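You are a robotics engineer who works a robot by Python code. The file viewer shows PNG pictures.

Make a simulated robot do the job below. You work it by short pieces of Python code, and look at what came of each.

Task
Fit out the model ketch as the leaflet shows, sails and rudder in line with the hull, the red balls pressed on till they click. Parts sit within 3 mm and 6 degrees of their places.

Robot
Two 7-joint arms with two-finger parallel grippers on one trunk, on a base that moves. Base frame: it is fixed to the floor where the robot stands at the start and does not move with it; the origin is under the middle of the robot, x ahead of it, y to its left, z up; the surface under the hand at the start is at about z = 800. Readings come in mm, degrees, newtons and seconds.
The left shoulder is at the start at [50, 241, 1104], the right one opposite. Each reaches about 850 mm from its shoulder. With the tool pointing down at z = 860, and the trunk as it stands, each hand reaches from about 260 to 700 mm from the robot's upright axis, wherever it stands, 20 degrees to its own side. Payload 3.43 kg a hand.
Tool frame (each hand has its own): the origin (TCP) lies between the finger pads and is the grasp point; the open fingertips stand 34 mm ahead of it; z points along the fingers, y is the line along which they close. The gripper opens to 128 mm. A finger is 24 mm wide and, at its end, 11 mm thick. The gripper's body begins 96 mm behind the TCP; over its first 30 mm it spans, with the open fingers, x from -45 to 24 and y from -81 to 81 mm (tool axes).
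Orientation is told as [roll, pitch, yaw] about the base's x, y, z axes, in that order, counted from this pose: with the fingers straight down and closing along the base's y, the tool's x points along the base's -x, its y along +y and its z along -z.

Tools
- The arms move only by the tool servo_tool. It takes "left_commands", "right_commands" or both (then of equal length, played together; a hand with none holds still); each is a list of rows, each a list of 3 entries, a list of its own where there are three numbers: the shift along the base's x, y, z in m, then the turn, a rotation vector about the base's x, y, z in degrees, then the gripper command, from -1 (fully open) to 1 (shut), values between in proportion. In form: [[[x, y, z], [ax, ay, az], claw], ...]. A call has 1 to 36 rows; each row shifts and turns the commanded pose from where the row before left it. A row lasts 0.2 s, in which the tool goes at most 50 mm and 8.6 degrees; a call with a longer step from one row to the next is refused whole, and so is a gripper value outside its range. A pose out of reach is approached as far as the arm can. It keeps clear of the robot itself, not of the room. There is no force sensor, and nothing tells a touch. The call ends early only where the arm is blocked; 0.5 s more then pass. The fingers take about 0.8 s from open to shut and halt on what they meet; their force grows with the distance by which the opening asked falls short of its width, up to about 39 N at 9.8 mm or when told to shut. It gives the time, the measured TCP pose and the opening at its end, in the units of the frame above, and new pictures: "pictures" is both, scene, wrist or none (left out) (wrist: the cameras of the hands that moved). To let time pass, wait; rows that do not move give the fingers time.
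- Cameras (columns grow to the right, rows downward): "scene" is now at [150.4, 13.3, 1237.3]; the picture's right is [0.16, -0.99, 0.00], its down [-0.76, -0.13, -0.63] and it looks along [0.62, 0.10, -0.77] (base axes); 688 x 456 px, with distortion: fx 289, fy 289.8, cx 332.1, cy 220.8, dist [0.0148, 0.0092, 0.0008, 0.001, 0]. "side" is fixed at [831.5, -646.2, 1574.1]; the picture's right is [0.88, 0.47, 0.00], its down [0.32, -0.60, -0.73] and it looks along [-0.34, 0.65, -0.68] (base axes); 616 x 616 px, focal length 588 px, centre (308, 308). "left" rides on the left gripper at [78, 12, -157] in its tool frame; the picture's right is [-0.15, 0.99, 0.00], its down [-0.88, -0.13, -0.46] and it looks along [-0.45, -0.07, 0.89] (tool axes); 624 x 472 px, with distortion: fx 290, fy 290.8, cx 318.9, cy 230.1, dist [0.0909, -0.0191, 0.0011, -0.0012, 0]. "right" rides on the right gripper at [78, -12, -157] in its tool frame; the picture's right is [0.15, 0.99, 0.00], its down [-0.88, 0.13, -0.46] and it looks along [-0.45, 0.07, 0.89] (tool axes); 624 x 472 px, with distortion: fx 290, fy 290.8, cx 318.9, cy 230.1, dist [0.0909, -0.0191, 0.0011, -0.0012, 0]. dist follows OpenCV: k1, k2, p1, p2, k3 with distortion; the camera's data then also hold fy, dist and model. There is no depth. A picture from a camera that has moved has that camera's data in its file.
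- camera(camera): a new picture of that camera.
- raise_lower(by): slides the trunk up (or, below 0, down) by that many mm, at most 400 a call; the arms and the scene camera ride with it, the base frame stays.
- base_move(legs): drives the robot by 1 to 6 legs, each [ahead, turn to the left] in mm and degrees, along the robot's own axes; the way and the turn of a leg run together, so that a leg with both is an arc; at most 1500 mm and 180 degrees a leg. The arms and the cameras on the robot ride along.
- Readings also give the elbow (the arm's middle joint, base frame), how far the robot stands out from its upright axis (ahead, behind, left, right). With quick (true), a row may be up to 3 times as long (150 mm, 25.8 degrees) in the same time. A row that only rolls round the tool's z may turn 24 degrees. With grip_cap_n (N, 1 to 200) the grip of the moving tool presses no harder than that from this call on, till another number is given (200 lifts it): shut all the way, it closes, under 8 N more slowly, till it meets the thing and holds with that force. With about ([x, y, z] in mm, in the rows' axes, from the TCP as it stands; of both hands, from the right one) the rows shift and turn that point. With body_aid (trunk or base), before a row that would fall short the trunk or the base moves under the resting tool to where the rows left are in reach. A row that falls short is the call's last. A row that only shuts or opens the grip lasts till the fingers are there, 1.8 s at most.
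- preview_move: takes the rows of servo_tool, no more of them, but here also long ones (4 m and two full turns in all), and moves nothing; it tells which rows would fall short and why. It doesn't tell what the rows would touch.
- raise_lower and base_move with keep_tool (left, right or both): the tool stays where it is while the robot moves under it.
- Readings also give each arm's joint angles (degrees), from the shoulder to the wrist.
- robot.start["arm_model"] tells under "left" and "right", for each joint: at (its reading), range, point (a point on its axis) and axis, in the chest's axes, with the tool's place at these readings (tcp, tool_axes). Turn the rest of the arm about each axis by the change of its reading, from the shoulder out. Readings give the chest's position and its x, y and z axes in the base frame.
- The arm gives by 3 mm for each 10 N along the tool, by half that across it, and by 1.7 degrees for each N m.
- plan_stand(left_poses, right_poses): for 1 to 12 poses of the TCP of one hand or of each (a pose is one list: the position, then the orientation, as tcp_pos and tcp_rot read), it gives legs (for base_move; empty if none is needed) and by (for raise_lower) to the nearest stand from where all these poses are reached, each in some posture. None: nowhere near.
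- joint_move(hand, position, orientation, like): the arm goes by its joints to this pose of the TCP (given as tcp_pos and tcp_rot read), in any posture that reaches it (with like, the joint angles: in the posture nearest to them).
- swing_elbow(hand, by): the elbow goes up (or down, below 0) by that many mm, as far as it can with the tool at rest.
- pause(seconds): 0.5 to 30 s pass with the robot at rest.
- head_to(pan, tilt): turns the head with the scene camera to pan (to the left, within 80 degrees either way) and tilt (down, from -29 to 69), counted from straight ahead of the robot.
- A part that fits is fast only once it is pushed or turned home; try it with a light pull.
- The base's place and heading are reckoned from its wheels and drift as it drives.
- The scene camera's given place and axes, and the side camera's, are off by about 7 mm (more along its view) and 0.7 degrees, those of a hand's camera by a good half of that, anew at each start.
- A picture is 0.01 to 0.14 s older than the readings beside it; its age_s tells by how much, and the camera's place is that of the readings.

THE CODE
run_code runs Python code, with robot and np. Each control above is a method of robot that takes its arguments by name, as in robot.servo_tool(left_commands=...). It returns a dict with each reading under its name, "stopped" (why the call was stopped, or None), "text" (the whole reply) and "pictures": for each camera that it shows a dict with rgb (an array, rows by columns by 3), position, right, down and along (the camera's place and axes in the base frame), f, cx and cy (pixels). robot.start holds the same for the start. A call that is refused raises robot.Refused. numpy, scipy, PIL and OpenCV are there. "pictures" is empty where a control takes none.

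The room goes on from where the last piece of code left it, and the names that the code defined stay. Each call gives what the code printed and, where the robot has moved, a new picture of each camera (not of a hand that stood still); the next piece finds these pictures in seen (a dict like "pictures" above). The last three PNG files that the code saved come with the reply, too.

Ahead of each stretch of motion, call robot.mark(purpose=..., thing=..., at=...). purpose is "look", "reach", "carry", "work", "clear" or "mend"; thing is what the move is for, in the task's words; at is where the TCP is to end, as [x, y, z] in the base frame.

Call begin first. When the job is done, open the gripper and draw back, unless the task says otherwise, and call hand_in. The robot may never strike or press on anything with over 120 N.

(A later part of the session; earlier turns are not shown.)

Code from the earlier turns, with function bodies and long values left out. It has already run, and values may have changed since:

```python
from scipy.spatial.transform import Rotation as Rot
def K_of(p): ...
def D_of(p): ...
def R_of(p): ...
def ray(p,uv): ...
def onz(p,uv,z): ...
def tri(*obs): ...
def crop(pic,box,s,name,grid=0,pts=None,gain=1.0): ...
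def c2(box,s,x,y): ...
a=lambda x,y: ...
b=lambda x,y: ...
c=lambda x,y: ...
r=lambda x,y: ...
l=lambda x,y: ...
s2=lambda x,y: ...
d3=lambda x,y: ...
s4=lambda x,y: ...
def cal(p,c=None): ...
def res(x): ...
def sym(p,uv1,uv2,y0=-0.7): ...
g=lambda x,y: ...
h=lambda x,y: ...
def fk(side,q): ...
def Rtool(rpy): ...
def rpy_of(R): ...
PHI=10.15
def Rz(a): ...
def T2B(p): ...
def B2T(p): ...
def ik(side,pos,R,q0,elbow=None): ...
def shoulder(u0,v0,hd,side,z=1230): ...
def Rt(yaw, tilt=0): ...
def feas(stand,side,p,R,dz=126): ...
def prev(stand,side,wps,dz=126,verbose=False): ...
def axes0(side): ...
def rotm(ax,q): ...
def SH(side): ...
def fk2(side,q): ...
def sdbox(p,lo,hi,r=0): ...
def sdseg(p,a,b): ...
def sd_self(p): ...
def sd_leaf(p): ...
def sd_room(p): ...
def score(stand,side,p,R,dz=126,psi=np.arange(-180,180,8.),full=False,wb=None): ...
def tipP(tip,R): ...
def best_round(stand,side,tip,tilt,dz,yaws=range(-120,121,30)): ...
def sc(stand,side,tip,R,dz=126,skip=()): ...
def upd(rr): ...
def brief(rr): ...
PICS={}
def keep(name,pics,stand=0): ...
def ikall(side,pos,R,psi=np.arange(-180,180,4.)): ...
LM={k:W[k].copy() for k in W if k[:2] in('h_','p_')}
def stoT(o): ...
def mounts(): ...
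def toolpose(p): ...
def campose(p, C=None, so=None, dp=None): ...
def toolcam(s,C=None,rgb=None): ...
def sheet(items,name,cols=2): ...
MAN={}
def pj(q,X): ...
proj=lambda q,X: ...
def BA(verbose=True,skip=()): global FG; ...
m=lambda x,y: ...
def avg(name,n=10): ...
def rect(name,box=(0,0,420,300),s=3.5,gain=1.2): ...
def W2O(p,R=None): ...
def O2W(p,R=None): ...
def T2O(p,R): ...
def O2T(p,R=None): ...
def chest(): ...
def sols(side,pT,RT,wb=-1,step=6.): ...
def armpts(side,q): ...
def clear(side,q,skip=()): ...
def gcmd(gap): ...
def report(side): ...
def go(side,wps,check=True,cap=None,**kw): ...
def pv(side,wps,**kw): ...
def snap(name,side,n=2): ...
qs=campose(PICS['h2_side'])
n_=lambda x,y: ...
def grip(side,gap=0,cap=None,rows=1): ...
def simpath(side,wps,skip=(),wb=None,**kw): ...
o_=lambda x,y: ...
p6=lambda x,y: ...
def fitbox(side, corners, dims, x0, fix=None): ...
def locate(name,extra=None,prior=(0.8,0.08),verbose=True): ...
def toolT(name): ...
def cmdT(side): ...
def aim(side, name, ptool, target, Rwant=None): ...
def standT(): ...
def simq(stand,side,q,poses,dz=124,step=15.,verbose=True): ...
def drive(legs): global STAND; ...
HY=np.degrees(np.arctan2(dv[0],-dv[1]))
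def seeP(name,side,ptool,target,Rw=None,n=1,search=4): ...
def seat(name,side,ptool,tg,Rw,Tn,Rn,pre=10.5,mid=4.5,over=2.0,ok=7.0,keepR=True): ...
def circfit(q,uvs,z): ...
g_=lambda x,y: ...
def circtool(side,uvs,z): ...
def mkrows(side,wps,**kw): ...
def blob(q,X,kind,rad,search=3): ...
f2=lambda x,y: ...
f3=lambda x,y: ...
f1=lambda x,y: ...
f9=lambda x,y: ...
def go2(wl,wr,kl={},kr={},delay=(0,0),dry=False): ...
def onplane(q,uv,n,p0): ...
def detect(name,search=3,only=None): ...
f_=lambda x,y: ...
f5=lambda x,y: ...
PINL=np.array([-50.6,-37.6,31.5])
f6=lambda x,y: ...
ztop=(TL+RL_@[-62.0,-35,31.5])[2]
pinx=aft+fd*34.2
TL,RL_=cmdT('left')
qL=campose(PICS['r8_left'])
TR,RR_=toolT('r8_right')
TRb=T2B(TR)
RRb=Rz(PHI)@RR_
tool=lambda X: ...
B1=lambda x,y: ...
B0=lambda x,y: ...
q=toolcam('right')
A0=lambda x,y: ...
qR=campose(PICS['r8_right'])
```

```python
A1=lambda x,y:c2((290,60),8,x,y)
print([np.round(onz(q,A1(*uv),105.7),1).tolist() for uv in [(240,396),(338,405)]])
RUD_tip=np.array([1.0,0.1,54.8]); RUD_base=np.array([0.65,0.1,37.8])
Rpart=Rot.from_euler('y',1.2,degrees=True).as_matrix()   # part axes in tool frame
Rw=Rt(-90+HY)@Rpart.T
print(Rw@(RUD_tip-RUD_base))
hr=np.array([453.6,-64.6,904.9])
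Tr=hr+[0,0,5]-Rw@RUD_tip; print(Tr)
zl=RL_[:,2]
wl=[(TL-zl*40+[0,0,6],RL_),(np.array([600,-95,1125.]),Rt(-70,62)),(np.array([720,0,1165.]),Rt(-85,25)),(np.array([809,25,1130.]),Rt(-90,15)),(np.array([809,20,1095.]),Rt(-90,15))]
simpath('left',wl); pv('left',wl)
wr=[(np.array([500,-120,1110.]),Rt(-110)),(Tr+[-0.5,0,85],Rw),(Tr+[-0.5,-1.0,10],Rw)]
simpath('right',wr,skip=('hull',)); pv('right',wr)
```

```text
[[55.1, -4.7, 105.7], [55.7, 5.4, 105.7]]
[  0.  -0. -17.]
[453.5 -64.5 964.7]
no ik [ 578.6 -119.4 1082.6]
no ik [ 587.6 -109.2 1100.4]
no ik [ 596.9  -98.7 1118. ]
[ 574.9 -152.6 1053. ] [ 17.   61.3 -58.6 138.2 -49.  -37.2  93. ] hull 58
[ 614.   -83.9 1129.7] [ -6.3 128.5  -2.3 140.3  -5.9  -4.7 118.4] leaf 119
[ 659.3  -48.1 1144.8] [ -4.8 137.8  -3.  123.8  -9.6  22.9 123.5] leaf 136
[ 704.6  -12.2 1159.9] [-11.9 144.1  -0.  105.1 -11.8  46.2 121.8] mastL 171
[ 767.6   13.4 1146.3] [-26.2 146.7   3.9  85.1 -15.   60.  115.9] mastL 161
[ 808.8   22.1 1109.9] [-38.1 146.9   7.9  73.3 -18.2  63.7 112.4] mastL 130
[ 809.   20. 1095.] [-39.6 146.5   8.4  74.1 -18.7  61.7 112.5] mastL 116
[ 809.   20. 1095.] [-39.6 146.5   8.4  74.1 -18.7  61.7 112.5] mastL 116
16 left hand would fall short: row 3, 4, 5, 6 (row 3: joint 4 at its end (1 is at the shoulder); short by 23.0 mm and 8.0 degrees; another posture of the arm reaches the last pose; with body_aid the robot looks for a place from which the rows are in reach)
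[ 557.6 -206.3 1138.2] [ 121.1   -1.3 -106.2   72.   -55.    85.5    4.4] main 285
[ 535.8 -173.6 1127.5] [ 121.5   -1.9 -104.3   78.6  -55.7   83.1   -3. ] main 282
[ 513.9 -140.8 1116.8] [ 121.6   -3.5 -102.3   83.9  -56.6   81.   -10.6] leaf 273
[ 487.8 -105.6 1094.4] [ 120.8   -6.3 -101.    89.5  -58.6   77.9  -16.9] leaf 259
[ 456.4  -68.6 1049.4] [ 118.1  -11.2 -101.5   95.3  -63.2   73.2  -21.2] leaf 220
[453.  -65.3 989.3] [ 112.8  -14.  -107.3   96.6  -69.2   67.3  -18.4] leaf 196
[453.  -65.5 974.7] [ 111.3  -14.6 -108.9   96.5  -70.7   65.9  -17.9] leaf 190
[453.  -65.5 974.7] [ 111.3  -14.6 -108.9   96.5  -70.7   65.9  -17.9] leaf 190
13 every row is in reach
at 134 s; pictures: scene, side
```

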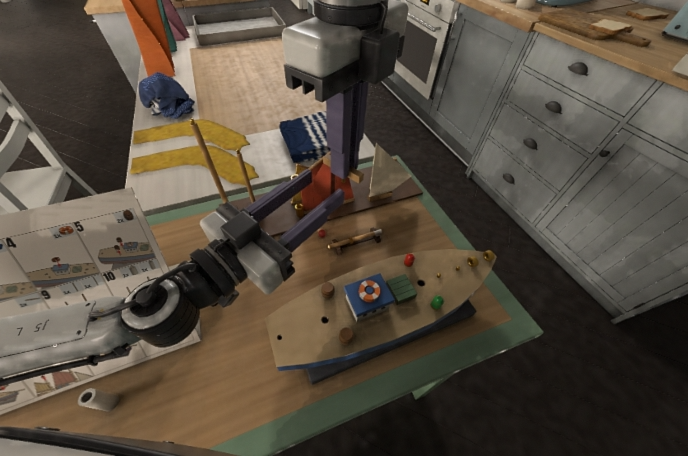

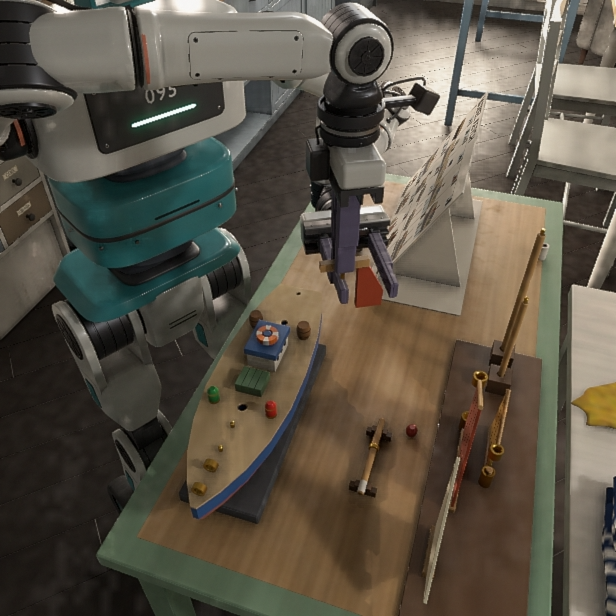

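```python
wl=[(TL-zl*26,RL_),(np.array([650,-85,1085.]),Rt(-68,70)),(np.array([745,-10,1145.]),Rt(-85,30)),(np.array([809,25,1125.]),Rt(-90,15)),(np.array([809,20,1095.]),Rt(-90,15))]
simpath('left',wl,blend=12); pv('left',wl,blend=12)
wr=[(np.array([500,-130,1110.]),Rt(-110)),(Tr+[-0.5,0,85],Rw),(Tr+[-0.5,-1.0,10],Rw)]
go2(wl,wr,dict(blend=12),dict(),delay=(0,7),dry=True)
```

```text
[ 575.3 -151.8 1050.3] [ 16.3  61.2 -58.2 137.9 -49.9 -36.8  93.6] hull 56
[ 627.1 -103.1 1074.8] [ 31.4  82.8 -54.4 139.6  -7.3 -21.2  80. ] leaf 56
[ 671.1  -68.4 1098.3] [ 44.3  87.7 -47.6 130.   83.5 -27.4   2.3] leaf 62
[ 705.5  -41.2 1120.1] [ 55.   78.6 -41.2 115.7  99.7 -60.  -14.5] leaf 90
[ 740.   -14.  1141.8] [ 72.4  66.7 -46.6  97.9  99.3 -88.2 -22.5] leaf 131
[ 799.3   19.7 1128. ] [  82.5   55.6  -53.9   76.    89.3 -104.4  -38.1] leaf 126
[ 809.    20.6 1098.3] [  81.4   54.9  -57.2   74.    87.9 -101.9  -40.8] mastL 119
[ 809.   20. 1095.] [  80.8   54.9  -56.9   74.1   87.6 -101.7  -40.7] mastL 116
14 every row is in reach
20  every row is in reach
at 134 s; pictures: scene, side
```

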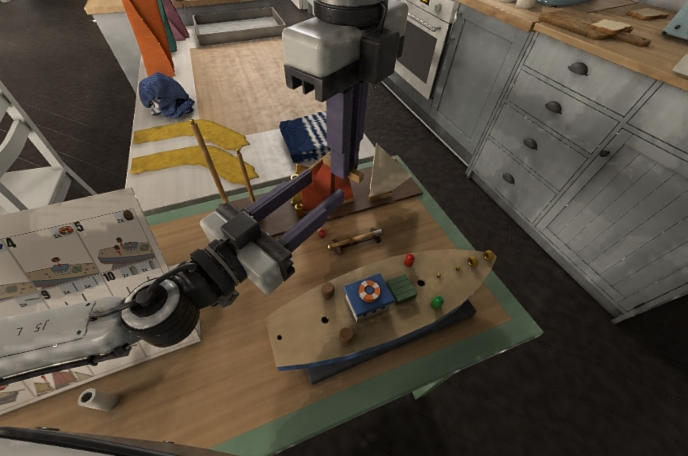

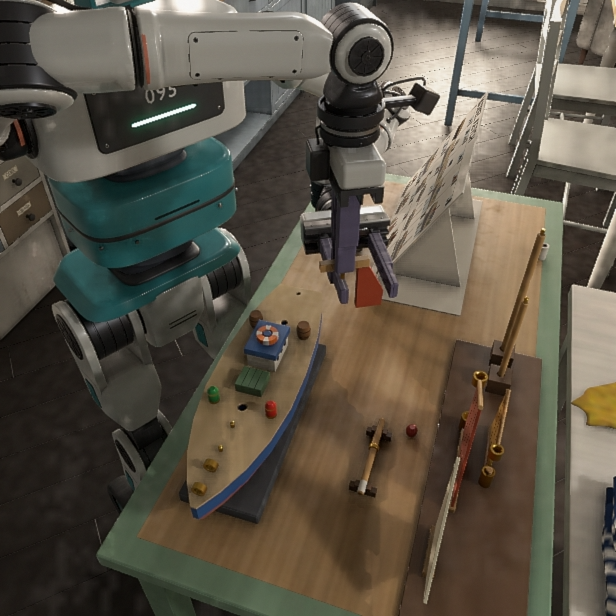

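```python
wl=[(TL-zl*26,RL_),(np.array([640,-95,1070.]),Rt(-55,66)),(np.array([730,-20,1135.]),Rt(-62,32)),(np.array([805,25,1130.]),Rt(-86,16)),(np.array([809,20,1095.]),Rt(-90,15))]
simpath('left',wl,blend=12); pv('left',wl,blend=12)
go2(wl,wr,dict(blend=12),dict(),delay=(0,7),dry=True)
```

```text
no ik [ 608.9 -118.7 1060.9]
no ik [ 629.1 -103.3 1066.8]
[ 575.5 -152.9 1050.1] [ 14.5  60.3 -56.1 137.7 -49.1 -35.9  92.1] hull 55
[ 648.8  -87.6 1076.4] [ 41.4  79.  -51.  142.5  30.1 -44.6  56.2] leaf 67
[ 687.2  -55.7 1104.1] [ 54.2  78.6 -44.6 130.7  71.9 -57.6  25.5] leaf 96
[ 725.5  -23.8 1131.7] [ 65.   68.7 -41.  113.1  85.8 -83.7   9.2] leaf 129
[ 764.     0.4 1132.7] [ 72.7  62.3 -44.8  95.5  88.9 -95.9 -12.1] leaf 120
[ 802.2   23.1 1129.2] [  80.2   54.7  -49.4   76.4   85.7 -106.4  -34.3] leaf 120
[ 808.6   20.4 1098.1] [  77.5   53.5  -50.5   74.2   84.3 -104.6  -40.5] leaf 110
[ 809.   20. 1095.] [  77.1   53.3  -50.3   74.1   84.  -104.4  -41. ] leaf 109
16 left hand would fall short: row 4 (row 4: joint 4 at its end (1 is at the shoulder); short by 26.0 mm and 8.0 degrees; another posture of the arm reaches the last pose; with body_aid the robot looks for a place from which the rows are in reach)
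20  left hand would fall short: row 4 (row 4: joint 4 at its end (1 is at the shoulder); short by 26.0 mm and 8.0 degrees; another posture of the arm reaches the last pose; with body_aid the robot looks for a place from which the rows are in reach)
at 134 s; pictures: scene, side
```

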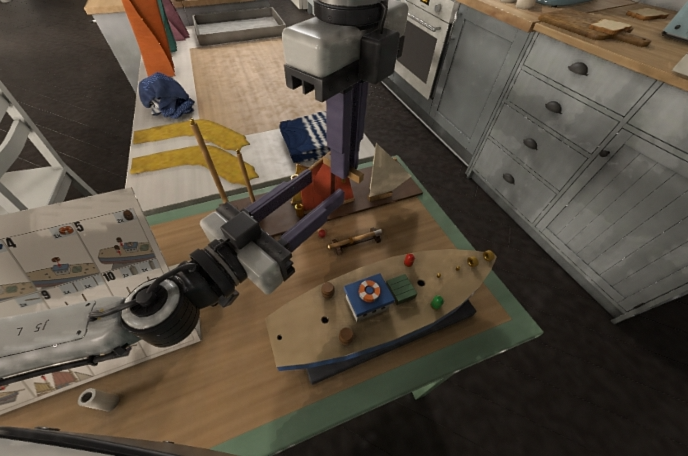

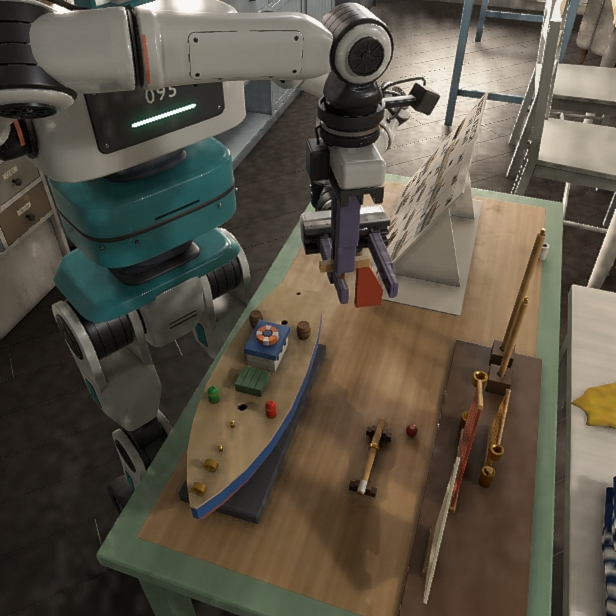

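```python
wl=[(TL-zl*24,RL_),(np.array([680,-115,1062.]),Rt(-57,76)),(np.array([745,-45,1128.]),Rt(-62,36)),(np.array([805,25,1130.]),Rt(-86,16)),(np.array([809,20,1095.]),Rt(-90,15))]
simpath('left',wl,blend=12); pv('left',wl,blend=12)
go2(wl,wr,dict(blend=12),dict(),delay=(0,7),dry=True)
```

```text
[ 576.7 -152.8 1050.2] [ 16.7  61.1 -58.4 137.6 -49.7 -36.7  93.6] hull 55
[ 647.  -125.4 1058.3] [ 31.4  71.9 -59.2 136.1 -21.5 -33.4  86.6] leaf 61
[ 694.2  -99.7 1076.5] [ 52.7  78.6 -64.3 132.3  27.7 -31.4  55.4] leaf 53
[ 719.   -73.  1101.6] [ 71.4  78.  -66.3 124.2  71.9 -47.3  22.4] leaf 73
[ 743.8  -46.2 1126.3] [ 80.9  70.3 -63.2 110.   88.  -71.8   8.6] leaf 126
[ 773.1  -12.3 1128.9] [ 86.1  65.4 -64.9  93.9  95.1 -85.5 -13.5] mastL 138
[ 802.5   21.8 1129.2] [ 89.8  58.1 -65.9  76.5  94.  -99.5 -34.1] leaf 146
[ 808.6   20.5 1098.2] [ 88.3  57.1 -69.   74.3  93.8 -97.2 -40.3] mastL 119
[ 809.   20. 1095.] [ 87.8  56.9 -68.8  74.1  93.6 -97.1 -40.8] mastL 116
16 every row is in reach
20  every row is in reach
at 134 s; pictures: scene, side
```

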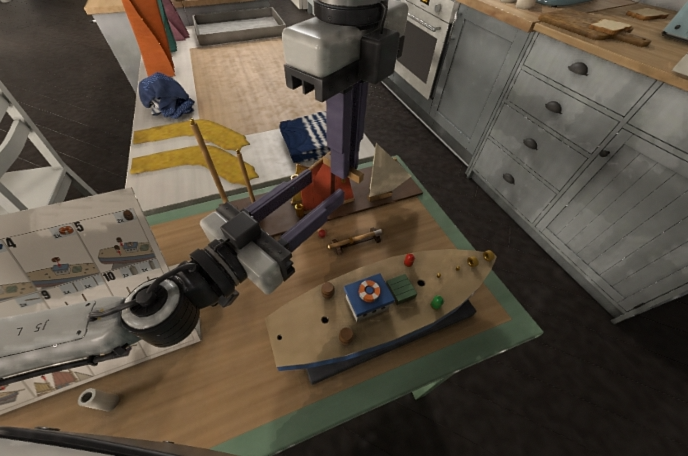

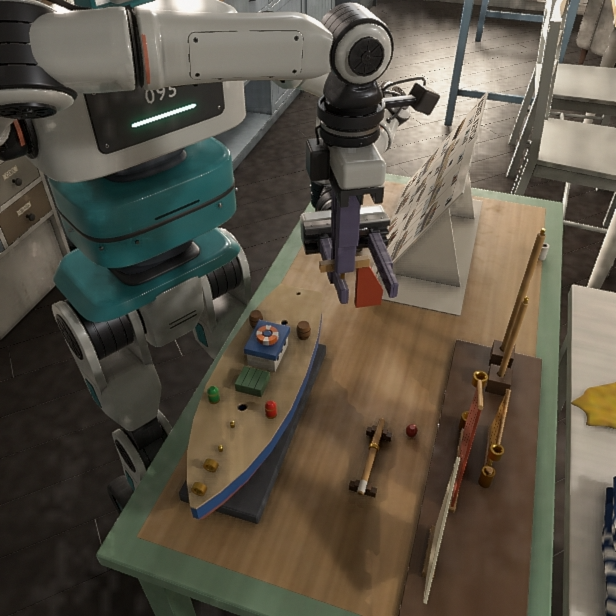

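```python
wl=[(TL-zl*32,RL_),(np.array([680,-103,1060.]),Rt(-58,77)),(np.array([745,-45,1128.]),Rt(-62,36)),(np.array([805,25,1130.]),Rt(-86,16)),(np.array([809,20,1095.]),Rt(-90,15))]
wr=[(np.array([500,-130,1110.]),Rt(-110)),(Tr+[-0.5,0,85],Rw),(Tr+[-0.5,-1.0,8],Rw)]
robot.mark(purpose='carry',thing='rudder',at=W2O(T2B(Tr+[0,0,-22])).tolist())
if go2(wl,wr,dict(blend=10,v=32,w=6.5),dict(v=34),delay=(0,9)):
    Tn,Rn=seeP('r9','right',RUD_tip,hr+[0,0,3],Rw,n=3); snap('r9','left',3)
    qq=campose(PICS['r9_right']); crop(PICS['r9_right'],(0,0,624,472),1.6,'a.png',pts=[proj(qq,T2B(hr))]); crop(PICS['r9_left'],(0,0,624,472),1.6,'b.png')
```

```text
left t 139.1 T [ 809.7   22.3 1098.1] err [0.7 2.3 3.1] [-0.5, 0.2, -0.05] gap 55.9 q [87.4, 57.5, -67.9, 74.2, 93.9, -97.4, -41.3] elb [ 598.1  279.1 1231.7] chest z 1230.9
right t 139.1 T [452.2 -63.9 973.8] err [-0.8  1.5  1.1] [-0.1, 0.0, -0.15] gap 9.2 q [110.9, -15.1, -108.9, 96.6, -71.3, 65.9, -17.2] elb [ 352.  -316.1 1331.6] chest z 1230.9
Traceback (most recent call last):
  File "code52", line 4, in seeP
    snap(name,side,n); detect(name+'_'+side,search=search); locate(name+'_'+side); T,R=toolT(name+'_'+side); print('actual-cmd',np.round(T-cmdT(side)[0],2).tolist())
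                                                            ~~~~~~^^^^^^^^^^^^^^^
  File "code37", line 7, in locate
    s=least_squares(f,np.zeros(6),loss='soft_l1',f_scale=1.5); p['dp']=s.x
  File "code37", line 6, in <lambda>
    f=lambda d:np.r_[((pj(campose(p,dp=d),X)-U)/S_[:,None]).ravel(),d/np.repeat(prior,3)]
                       ~~^^^^^^^^^^^^^^^^^^^
  File "code25", line 11, in pj
    Xc=(np.atleast_2d(X)-q['position'])@R_of(q).T; x=Xc[:,0]/Xc[:,2];y=Xc[:,1]/Xc[:,2]; k1,k2,p1,p2,k3=D_of(q); r2=x*x+y*y; rad=1+k1*r2+k2*r2*r2
        ~~~~~~~~~~~~~~~~^~~~~~~~~~~~~~
ValueError: operands could not be broadcast together with shapes (1,0) (3,)
at 139 s; pictures: scene, right, left, side
```

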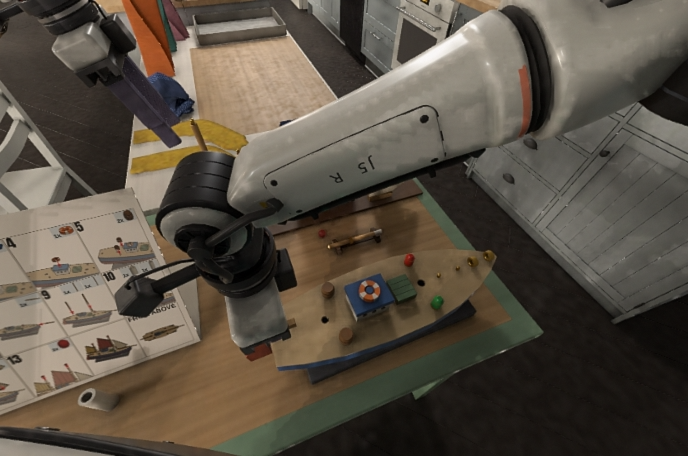

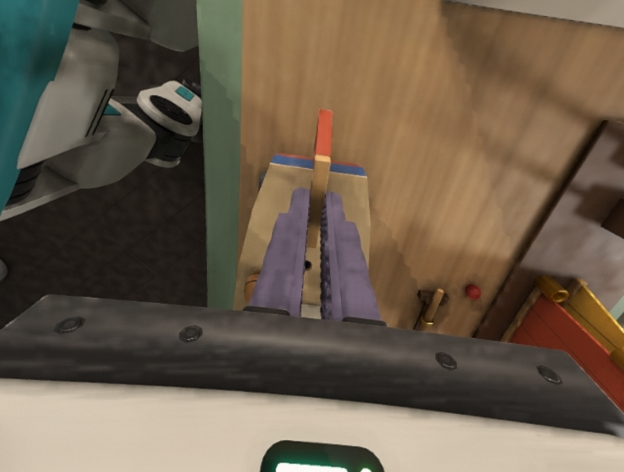

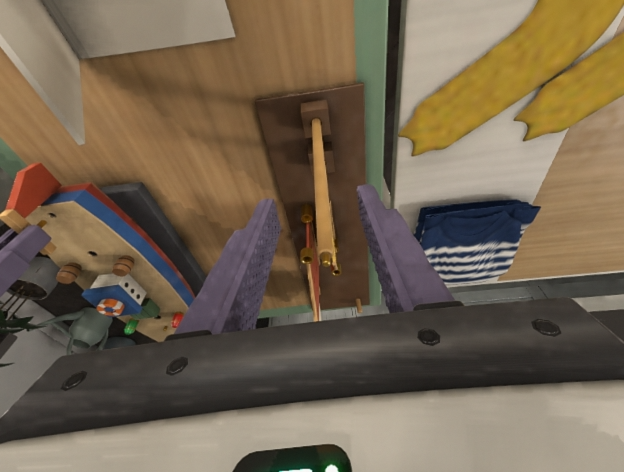

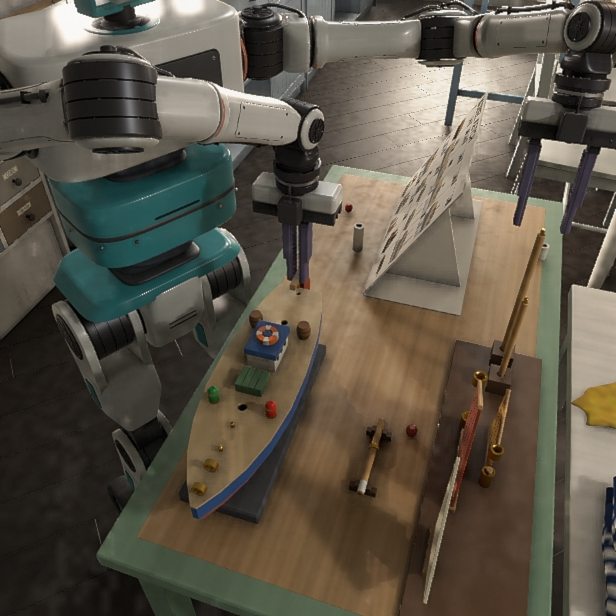

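```python
snap('r9','left',6); snap('r9','side',8); snap('r9','right',4)
print({k:np.round(B2T(v),1).tolist() for k,v in LM.items()})
T,R=toolT('r9_right'); print('pin tip',T+R@RUD_tip)
qq=campose(PICS['r9_right']); crop(PICS['r9_right'],(230,100,400,330),5,'a.png',pts=[proj(qq,LM[k]) for k in LM if k.startswith('h_') or 'st' in k],gain=1.3)
ql=campose(PICS['r9_left']); crop(PICS['r9_left'],(0,160,140,300),7,'b.png',pts=[proj(ql,LM['h_rud']),proj(ql,LM['h_miz']),proj(ql,T2B(T+R@RUD_tip))],gain=1.3)
qs=campose(PICS['r9_side']); crop(PICS['r9_side'],(270,260,330,330),14,'c.png',pts=[proj(qs,LM['h_rud']),proj(qs,LM['h_miz']),proj(qs,T2B(T+R@RUD_tip))],gain=1.3)
```

```text
{'h_rud': [453.8, -64.8, 904.7], 'h_miz': [454.1, -139.5, 904.7], 'h_main': [454.7, -319.4, 904.7], 'p_barN': [414.0, -160.1, 909.8], 'p_barF': [493.8, -159.7, 909.6], 'p_cab1': [454.1, -199.9, 909.7], 'p_cab2': [454.3, -229.8, 909.7], 'p_hat1': [454.5, -267.8, 909.7], 'p_hat2': [454.7, -287.6, 909.7], 'p_lampN': [411.8, -319.9, 909.6], 'p_lampF': [497.6, -319.4, 909.7], 'p_jib1': [454.9, -354.5, 909.7], 'p_jib2': [455.1, -394.4, 909.7], 'cabp1': [419.3, 161.0, 832.2], 'cabp2': [449.7, 142.4, 832.6], 'sleeveL': [490.9, 224.6, 861.7], 'ball1': [435.8, 362.3, 808.3], 'ball2': [688.9, -215.9, 809.6], 'roofpeg': [641.2, -112.6, 819.5], 'mastS_top': [808.1, -82.5, 1005.9], 'main_ringtop': [766.3, -184.6, 933.2], 'jib_top': [749.3, -368.4, 985.8], 'boardNL': [730.3, 5.5, 806.7], 'sternN': [415.3, -50.2, 903.8], 'sternF': [491.0, -49.8, 905.4], 'hatc0': [801.7, 450.7, 813.2], 'hatc1': [836.6, 454.3, 815.1], 'hatc2': [840.9, 414.8, 815.8], 'hatc3': [805.1, 411.0, 815.2], 'H0': [434.6, -295.4, 920.7], 'H1': [433.9, -259.6, 921.8], 'H2': [474.7, -259.3, 920.1], 'H3': [473.9, -295.3, 921.6]}
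pin tip [452.6 -64.5 918.6]
Traceback (most recent call last):
  File "code100", line 4, in <module>
    qq=campose(PICS['r9_right']); crop(PICS['r9_right'],(230,100,400,330),5,'a.png',pts=[proj(qq,LM[k]) for k in LM if k.startswith('h_') or 'st' in k],gain=1.3)
                                  ~~~~^^^^^^^^^^^^^^^^^^^^^^^^^^^^^^^^^^^^^^^^^^^^^^^^^^^^^^^^^^^^^^^^^^^^^^^^^^^^^^^^^^^^^^^^^^^^^^^^^^^^^^^^^^^^^^^^^^^^^^^^^^^
  File "code2", line 33, in crop
    for (u,v) in pts:
        ^^^^^
ValueError: not enough values to unpack (expected 2, got 1)
at 139 s; pictures: none, as the robot has not moved
```

```python
PJ=lambda q,X:pj(q,np.array(X))
crop(PICS['r9_right'],(230,100,400,330),5,'a.png',pts=PJ(qq,[LM[k] for k in ['h_rud','h_miz','sternN','sternF']]),gain=1.3)
ql=campose(PICS['r9_left']); crop(PICS['r9_left'],(0,160,140,300),7,'b.png',pts=PJ(ql,[LM['h_rud'],LM['h_miz'],T2B(T+R@RUD_tip)]),gain=1.3)
qs=campose(PICS['r9_side']); crop(PICS['r9_side'],(270,260,330,330),14,'c.png',pts=PJ(qs,[LM['h_rud'],LM['h_miz'],T2B(T+R@RUD_tip)]),gain=1.3)
```

```text
at 139 s; pictures: a.png, b.png, c.png
```

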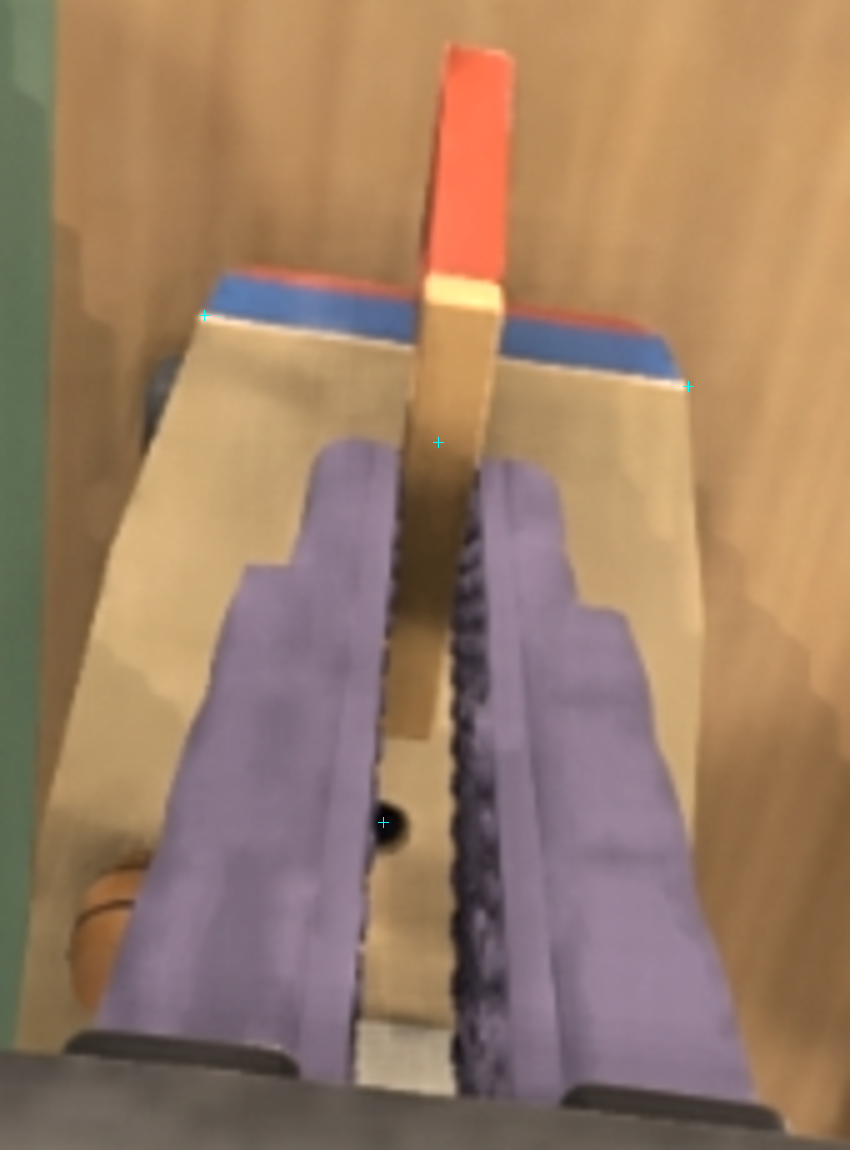

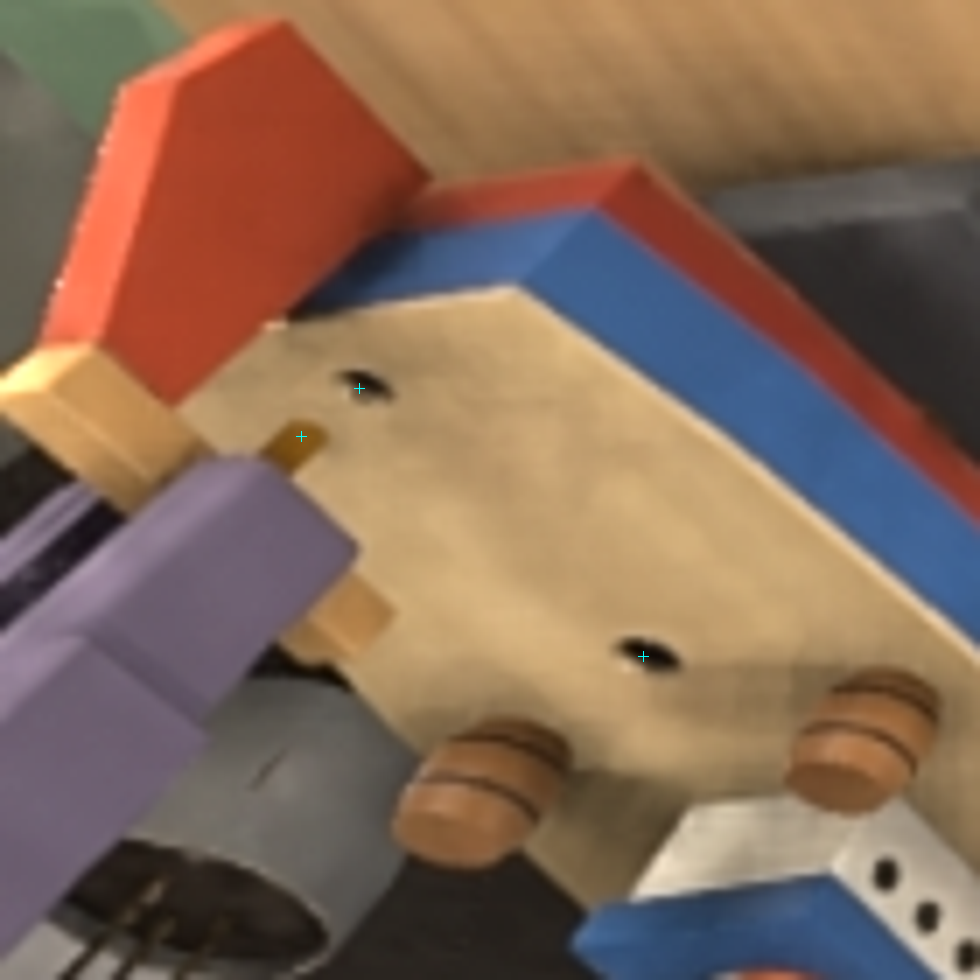

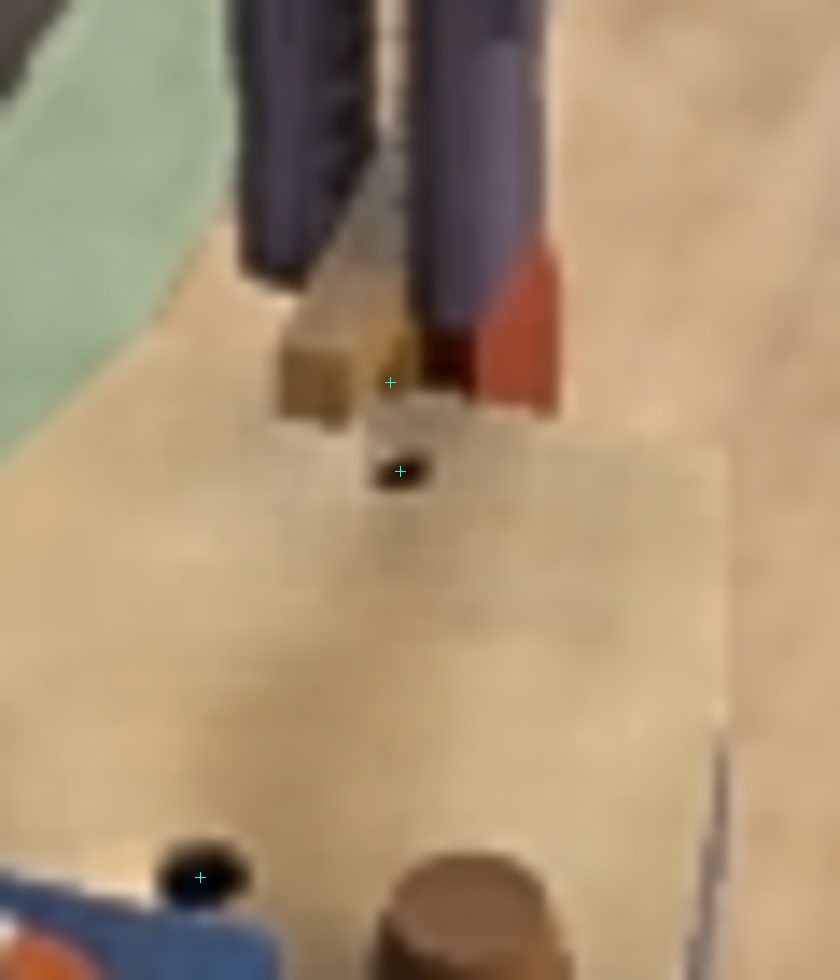

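```python
A=lambda x,y:c2((230,100),5,x,y)
MAN['r9_right']={'sternN':(A(201,317),0.4),'sternF':(A(688,388),0.4),'h_miz':(A(383,826),0.4)}
locate('r9_right'); hr=np.array([453.7,-64.7,904.9])
Tn,Rn=aim('right','r9_right',RUD_tip,hr,Rw)
Rn=cmdT('right')[1]; T,R=toolT('r9_right'); Tn=cmdT('right')[0]+(hr-(T+R@RUD_tip))
go('right',[(Tn+[0,0,7],Rn),(Tn+[0,0,2.0],Rn)],v=3,blend=0)
snap('r10','left',6); snap('r10','side',8); snap('r10','right',4)
T,R=toolT('r10_right'); print('pin tip',T+R@RUD_tip)
qq=campose(PICS['r10_right']);crop(PICS['r10_right'],(230,100,400,330),5,'a.png',pts=PJ(qq,[LM[k] for k in ['h_rud','h_miz','sternN','sternF']]),gain=1.3)
crop(PICS['r10_left'],(20,190,80,240),14,'b.png',gain=1.3)
crop(PICS['r10_side'],(280,270,320,310),18,'c.png',gain=1.3)
```

```text
r9_right dp [0.19, 0.11, -0.66, 0.01, -0.0, -0.02] n 3 max res 0.9
part now [452.77, -64.4, 917.9] target [453.7, -64.7, 904.9] turn [0.04, 0.0, 0.14]
right t 140.2 T [454.4 -64.2 962.3] err [0.5 1.5 0.6] [0.1, -0.1, -0.15] gap 9.2 q [109.8, -15.5, -110.2, 96.0, -72.3, 65.0, -17.2] elb [ 351.8 -315.1 1326.1] chest z 1230.9
pin tip [454.5 -64.6 907.1]
at 140 s; pictures: scene, right, side, a.png, b.png, c.png
```

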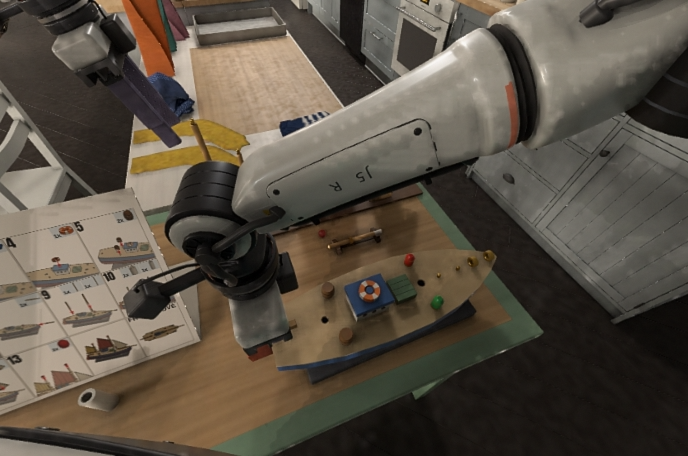

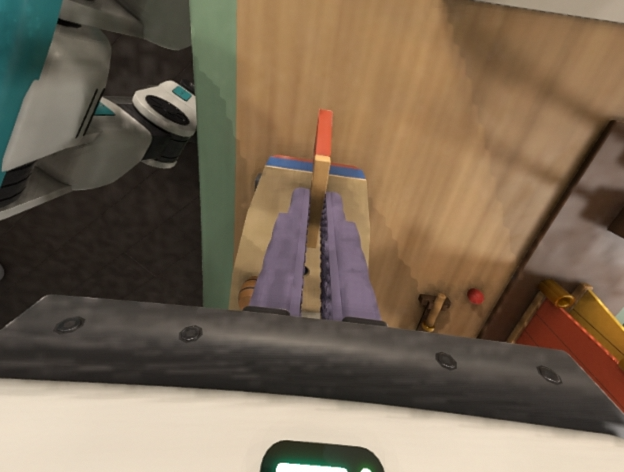

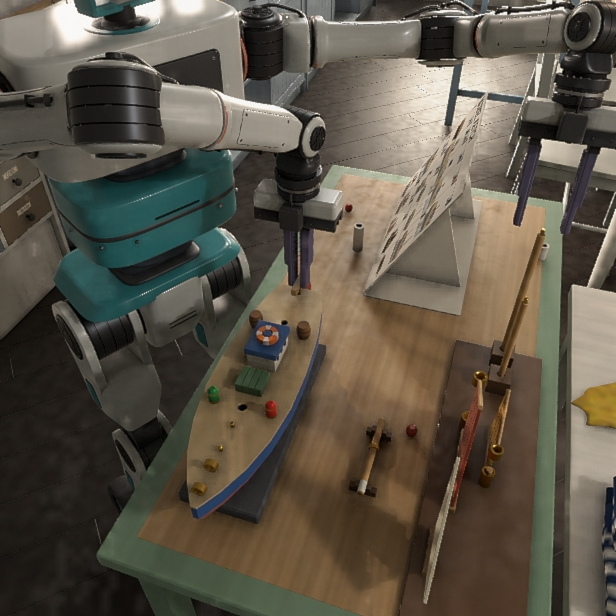

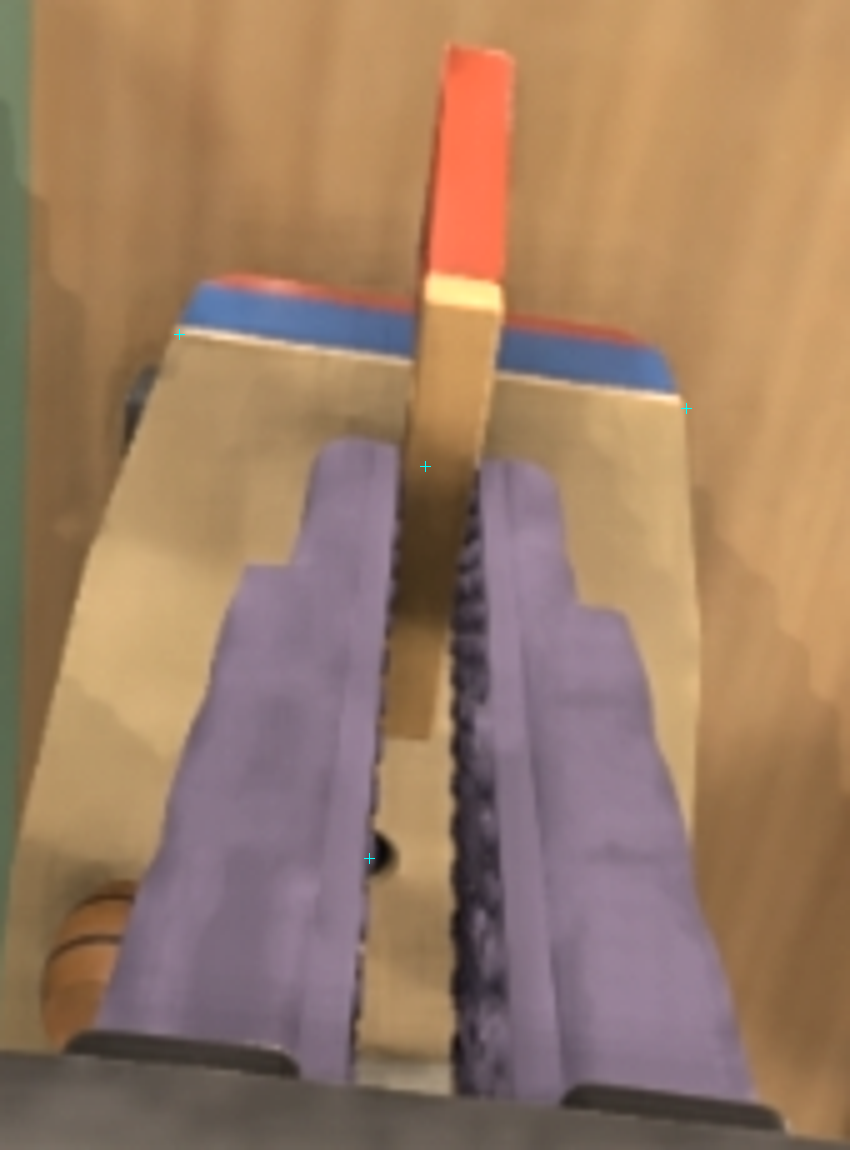

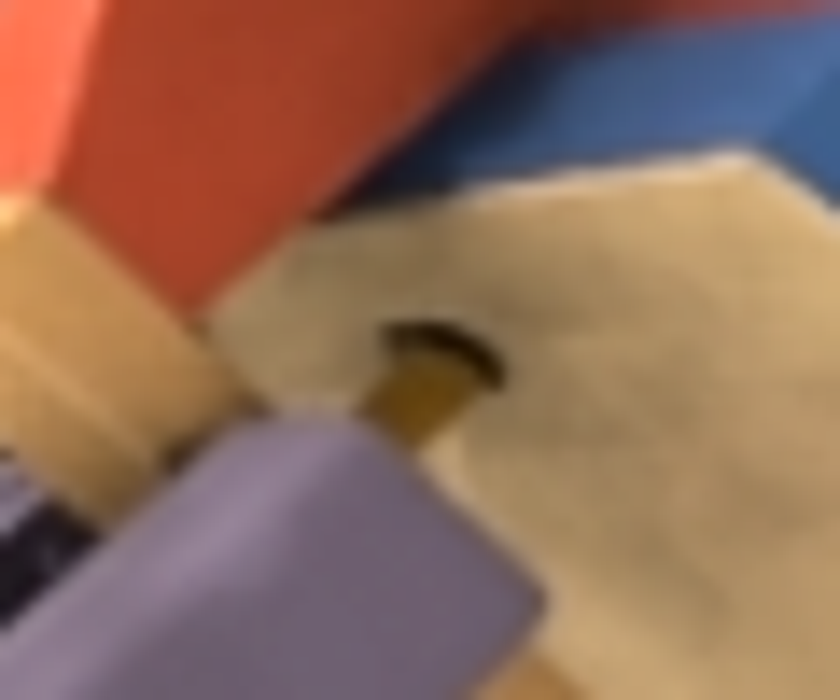

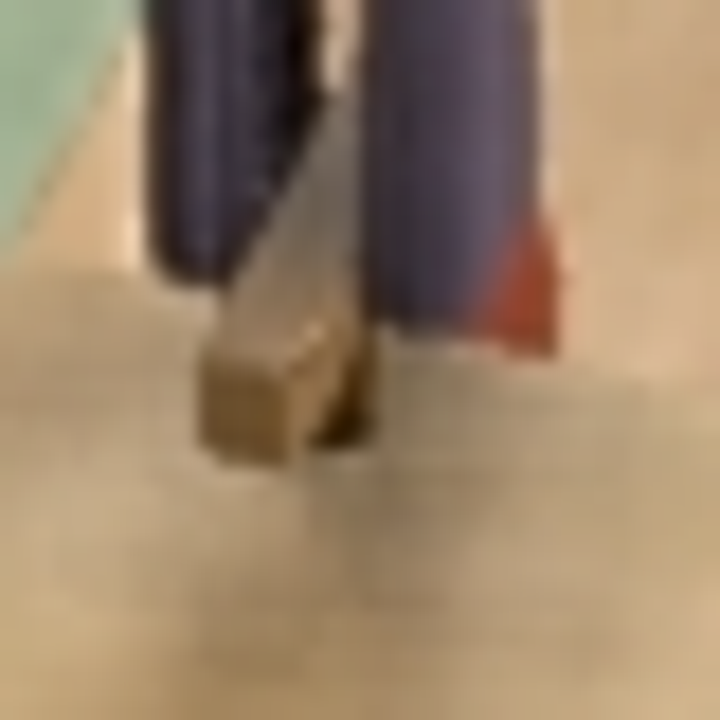

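```python
MAN['r10_right']={'sternN':(A(176,327),0.4),'sternF':(A(682,398),0.4),'h_miz':(A(370,855),0.6)}
locate('r10_right',prior=(0.8,0.15)); T,R=toolT('r10_right'); now=T+R@RUD_tip; print(now)
d=hr-now; d[2]=0; d=np.clip(d,-0.6,0.6); Tc,Rc_=cmdT('right')
go('right',[(Tc+d+[0,0,-2],Rc_),(Tc+d+[0,0,-8],Rc_)],v=2.5,blend=0)
snap('r11','left',4); snap('r11','right',2); crop(PICS['r11_left'],(20,190,80,240),14,'b.png',gain=1.3)
T,R=toolT('r11_right'); print(T+R@RUD_tip, T-cmdT('right')[0])
```

```text
r10_right dp [0.75, -0.86, 0.35, 0.01, -0.04, -0.11] n 3 max res 1.1
[455.2 -65.6 907.4]
right t 141.5 T [453.8 -63.9 954.1] err [0.4 1.2 0.4] [-0.3, 0.1, -0.15] gap 9.2 q [108.9, -16.2, -111.1, 95.7, -73.0, 64.3, -16.8] elb [ 356.  -310.7 1320. ] chest z 1230.8
[453.1 -64.1 898.3] [-0.3  1.4 -0.6]
at 141 s; pictures: scene, right, side, b.png
```

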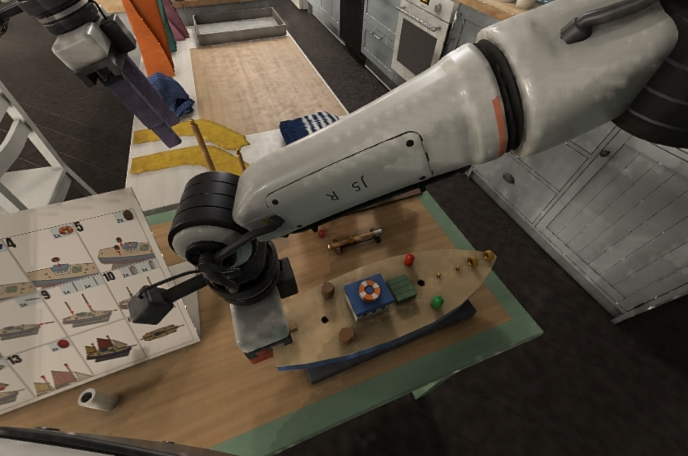

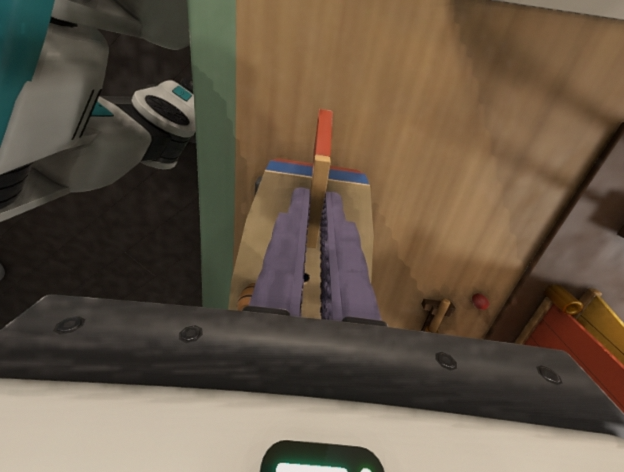

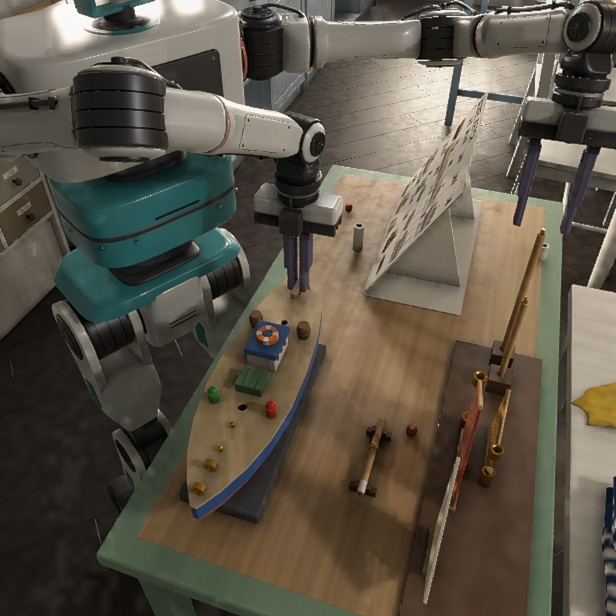

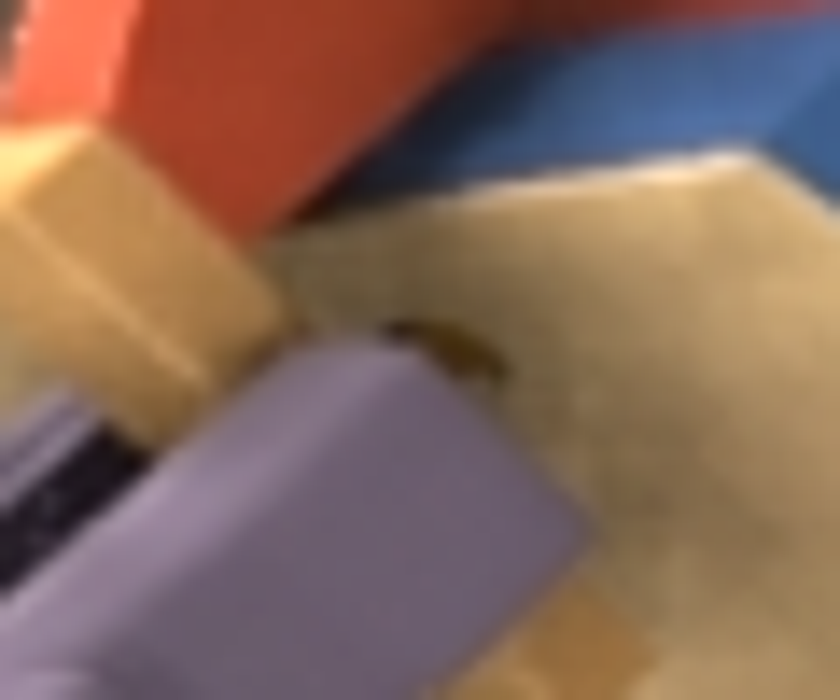

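```python
Tc,Rc_=cmdT('right')
go('right',[(Tc+[0,0,-13],Rc_)],v=3.5,blend=0)
snap('r12','left',4); snap('r12','right',3); crop(PICS['r12_left'],(10,170,110,260),9,'b.png',gain=1.3)
T,R=toolT('r12_right'); print(T+R@RUD_base, T-cmdT('right')[0])
qq=campose(PICS['r12_right']);crop(PICS['r12_right'],(230,100,400,330),5,'a.png',pts=PJ(qq,[LM[k] for k in ['h_rud','h_miz','sternN','sternF']]),gain=1.3)
```

```text
right t 142.5 T [453.1 -64.2 942.2] err [-0.2  1.   1.5] [-0.3, 0.0, -0.15] gap 9.2 q [107.9, -16.8, -112.4, 95.5, -74.1, 63.3, -16.3] elb [ 359.1 -309.4 1314.5] chest z 1231.0
[453.4 -64.5 905.1] [-0.   1.   2.2]
at 142 s; pictures: scene, right, side, b.png, a.png
```

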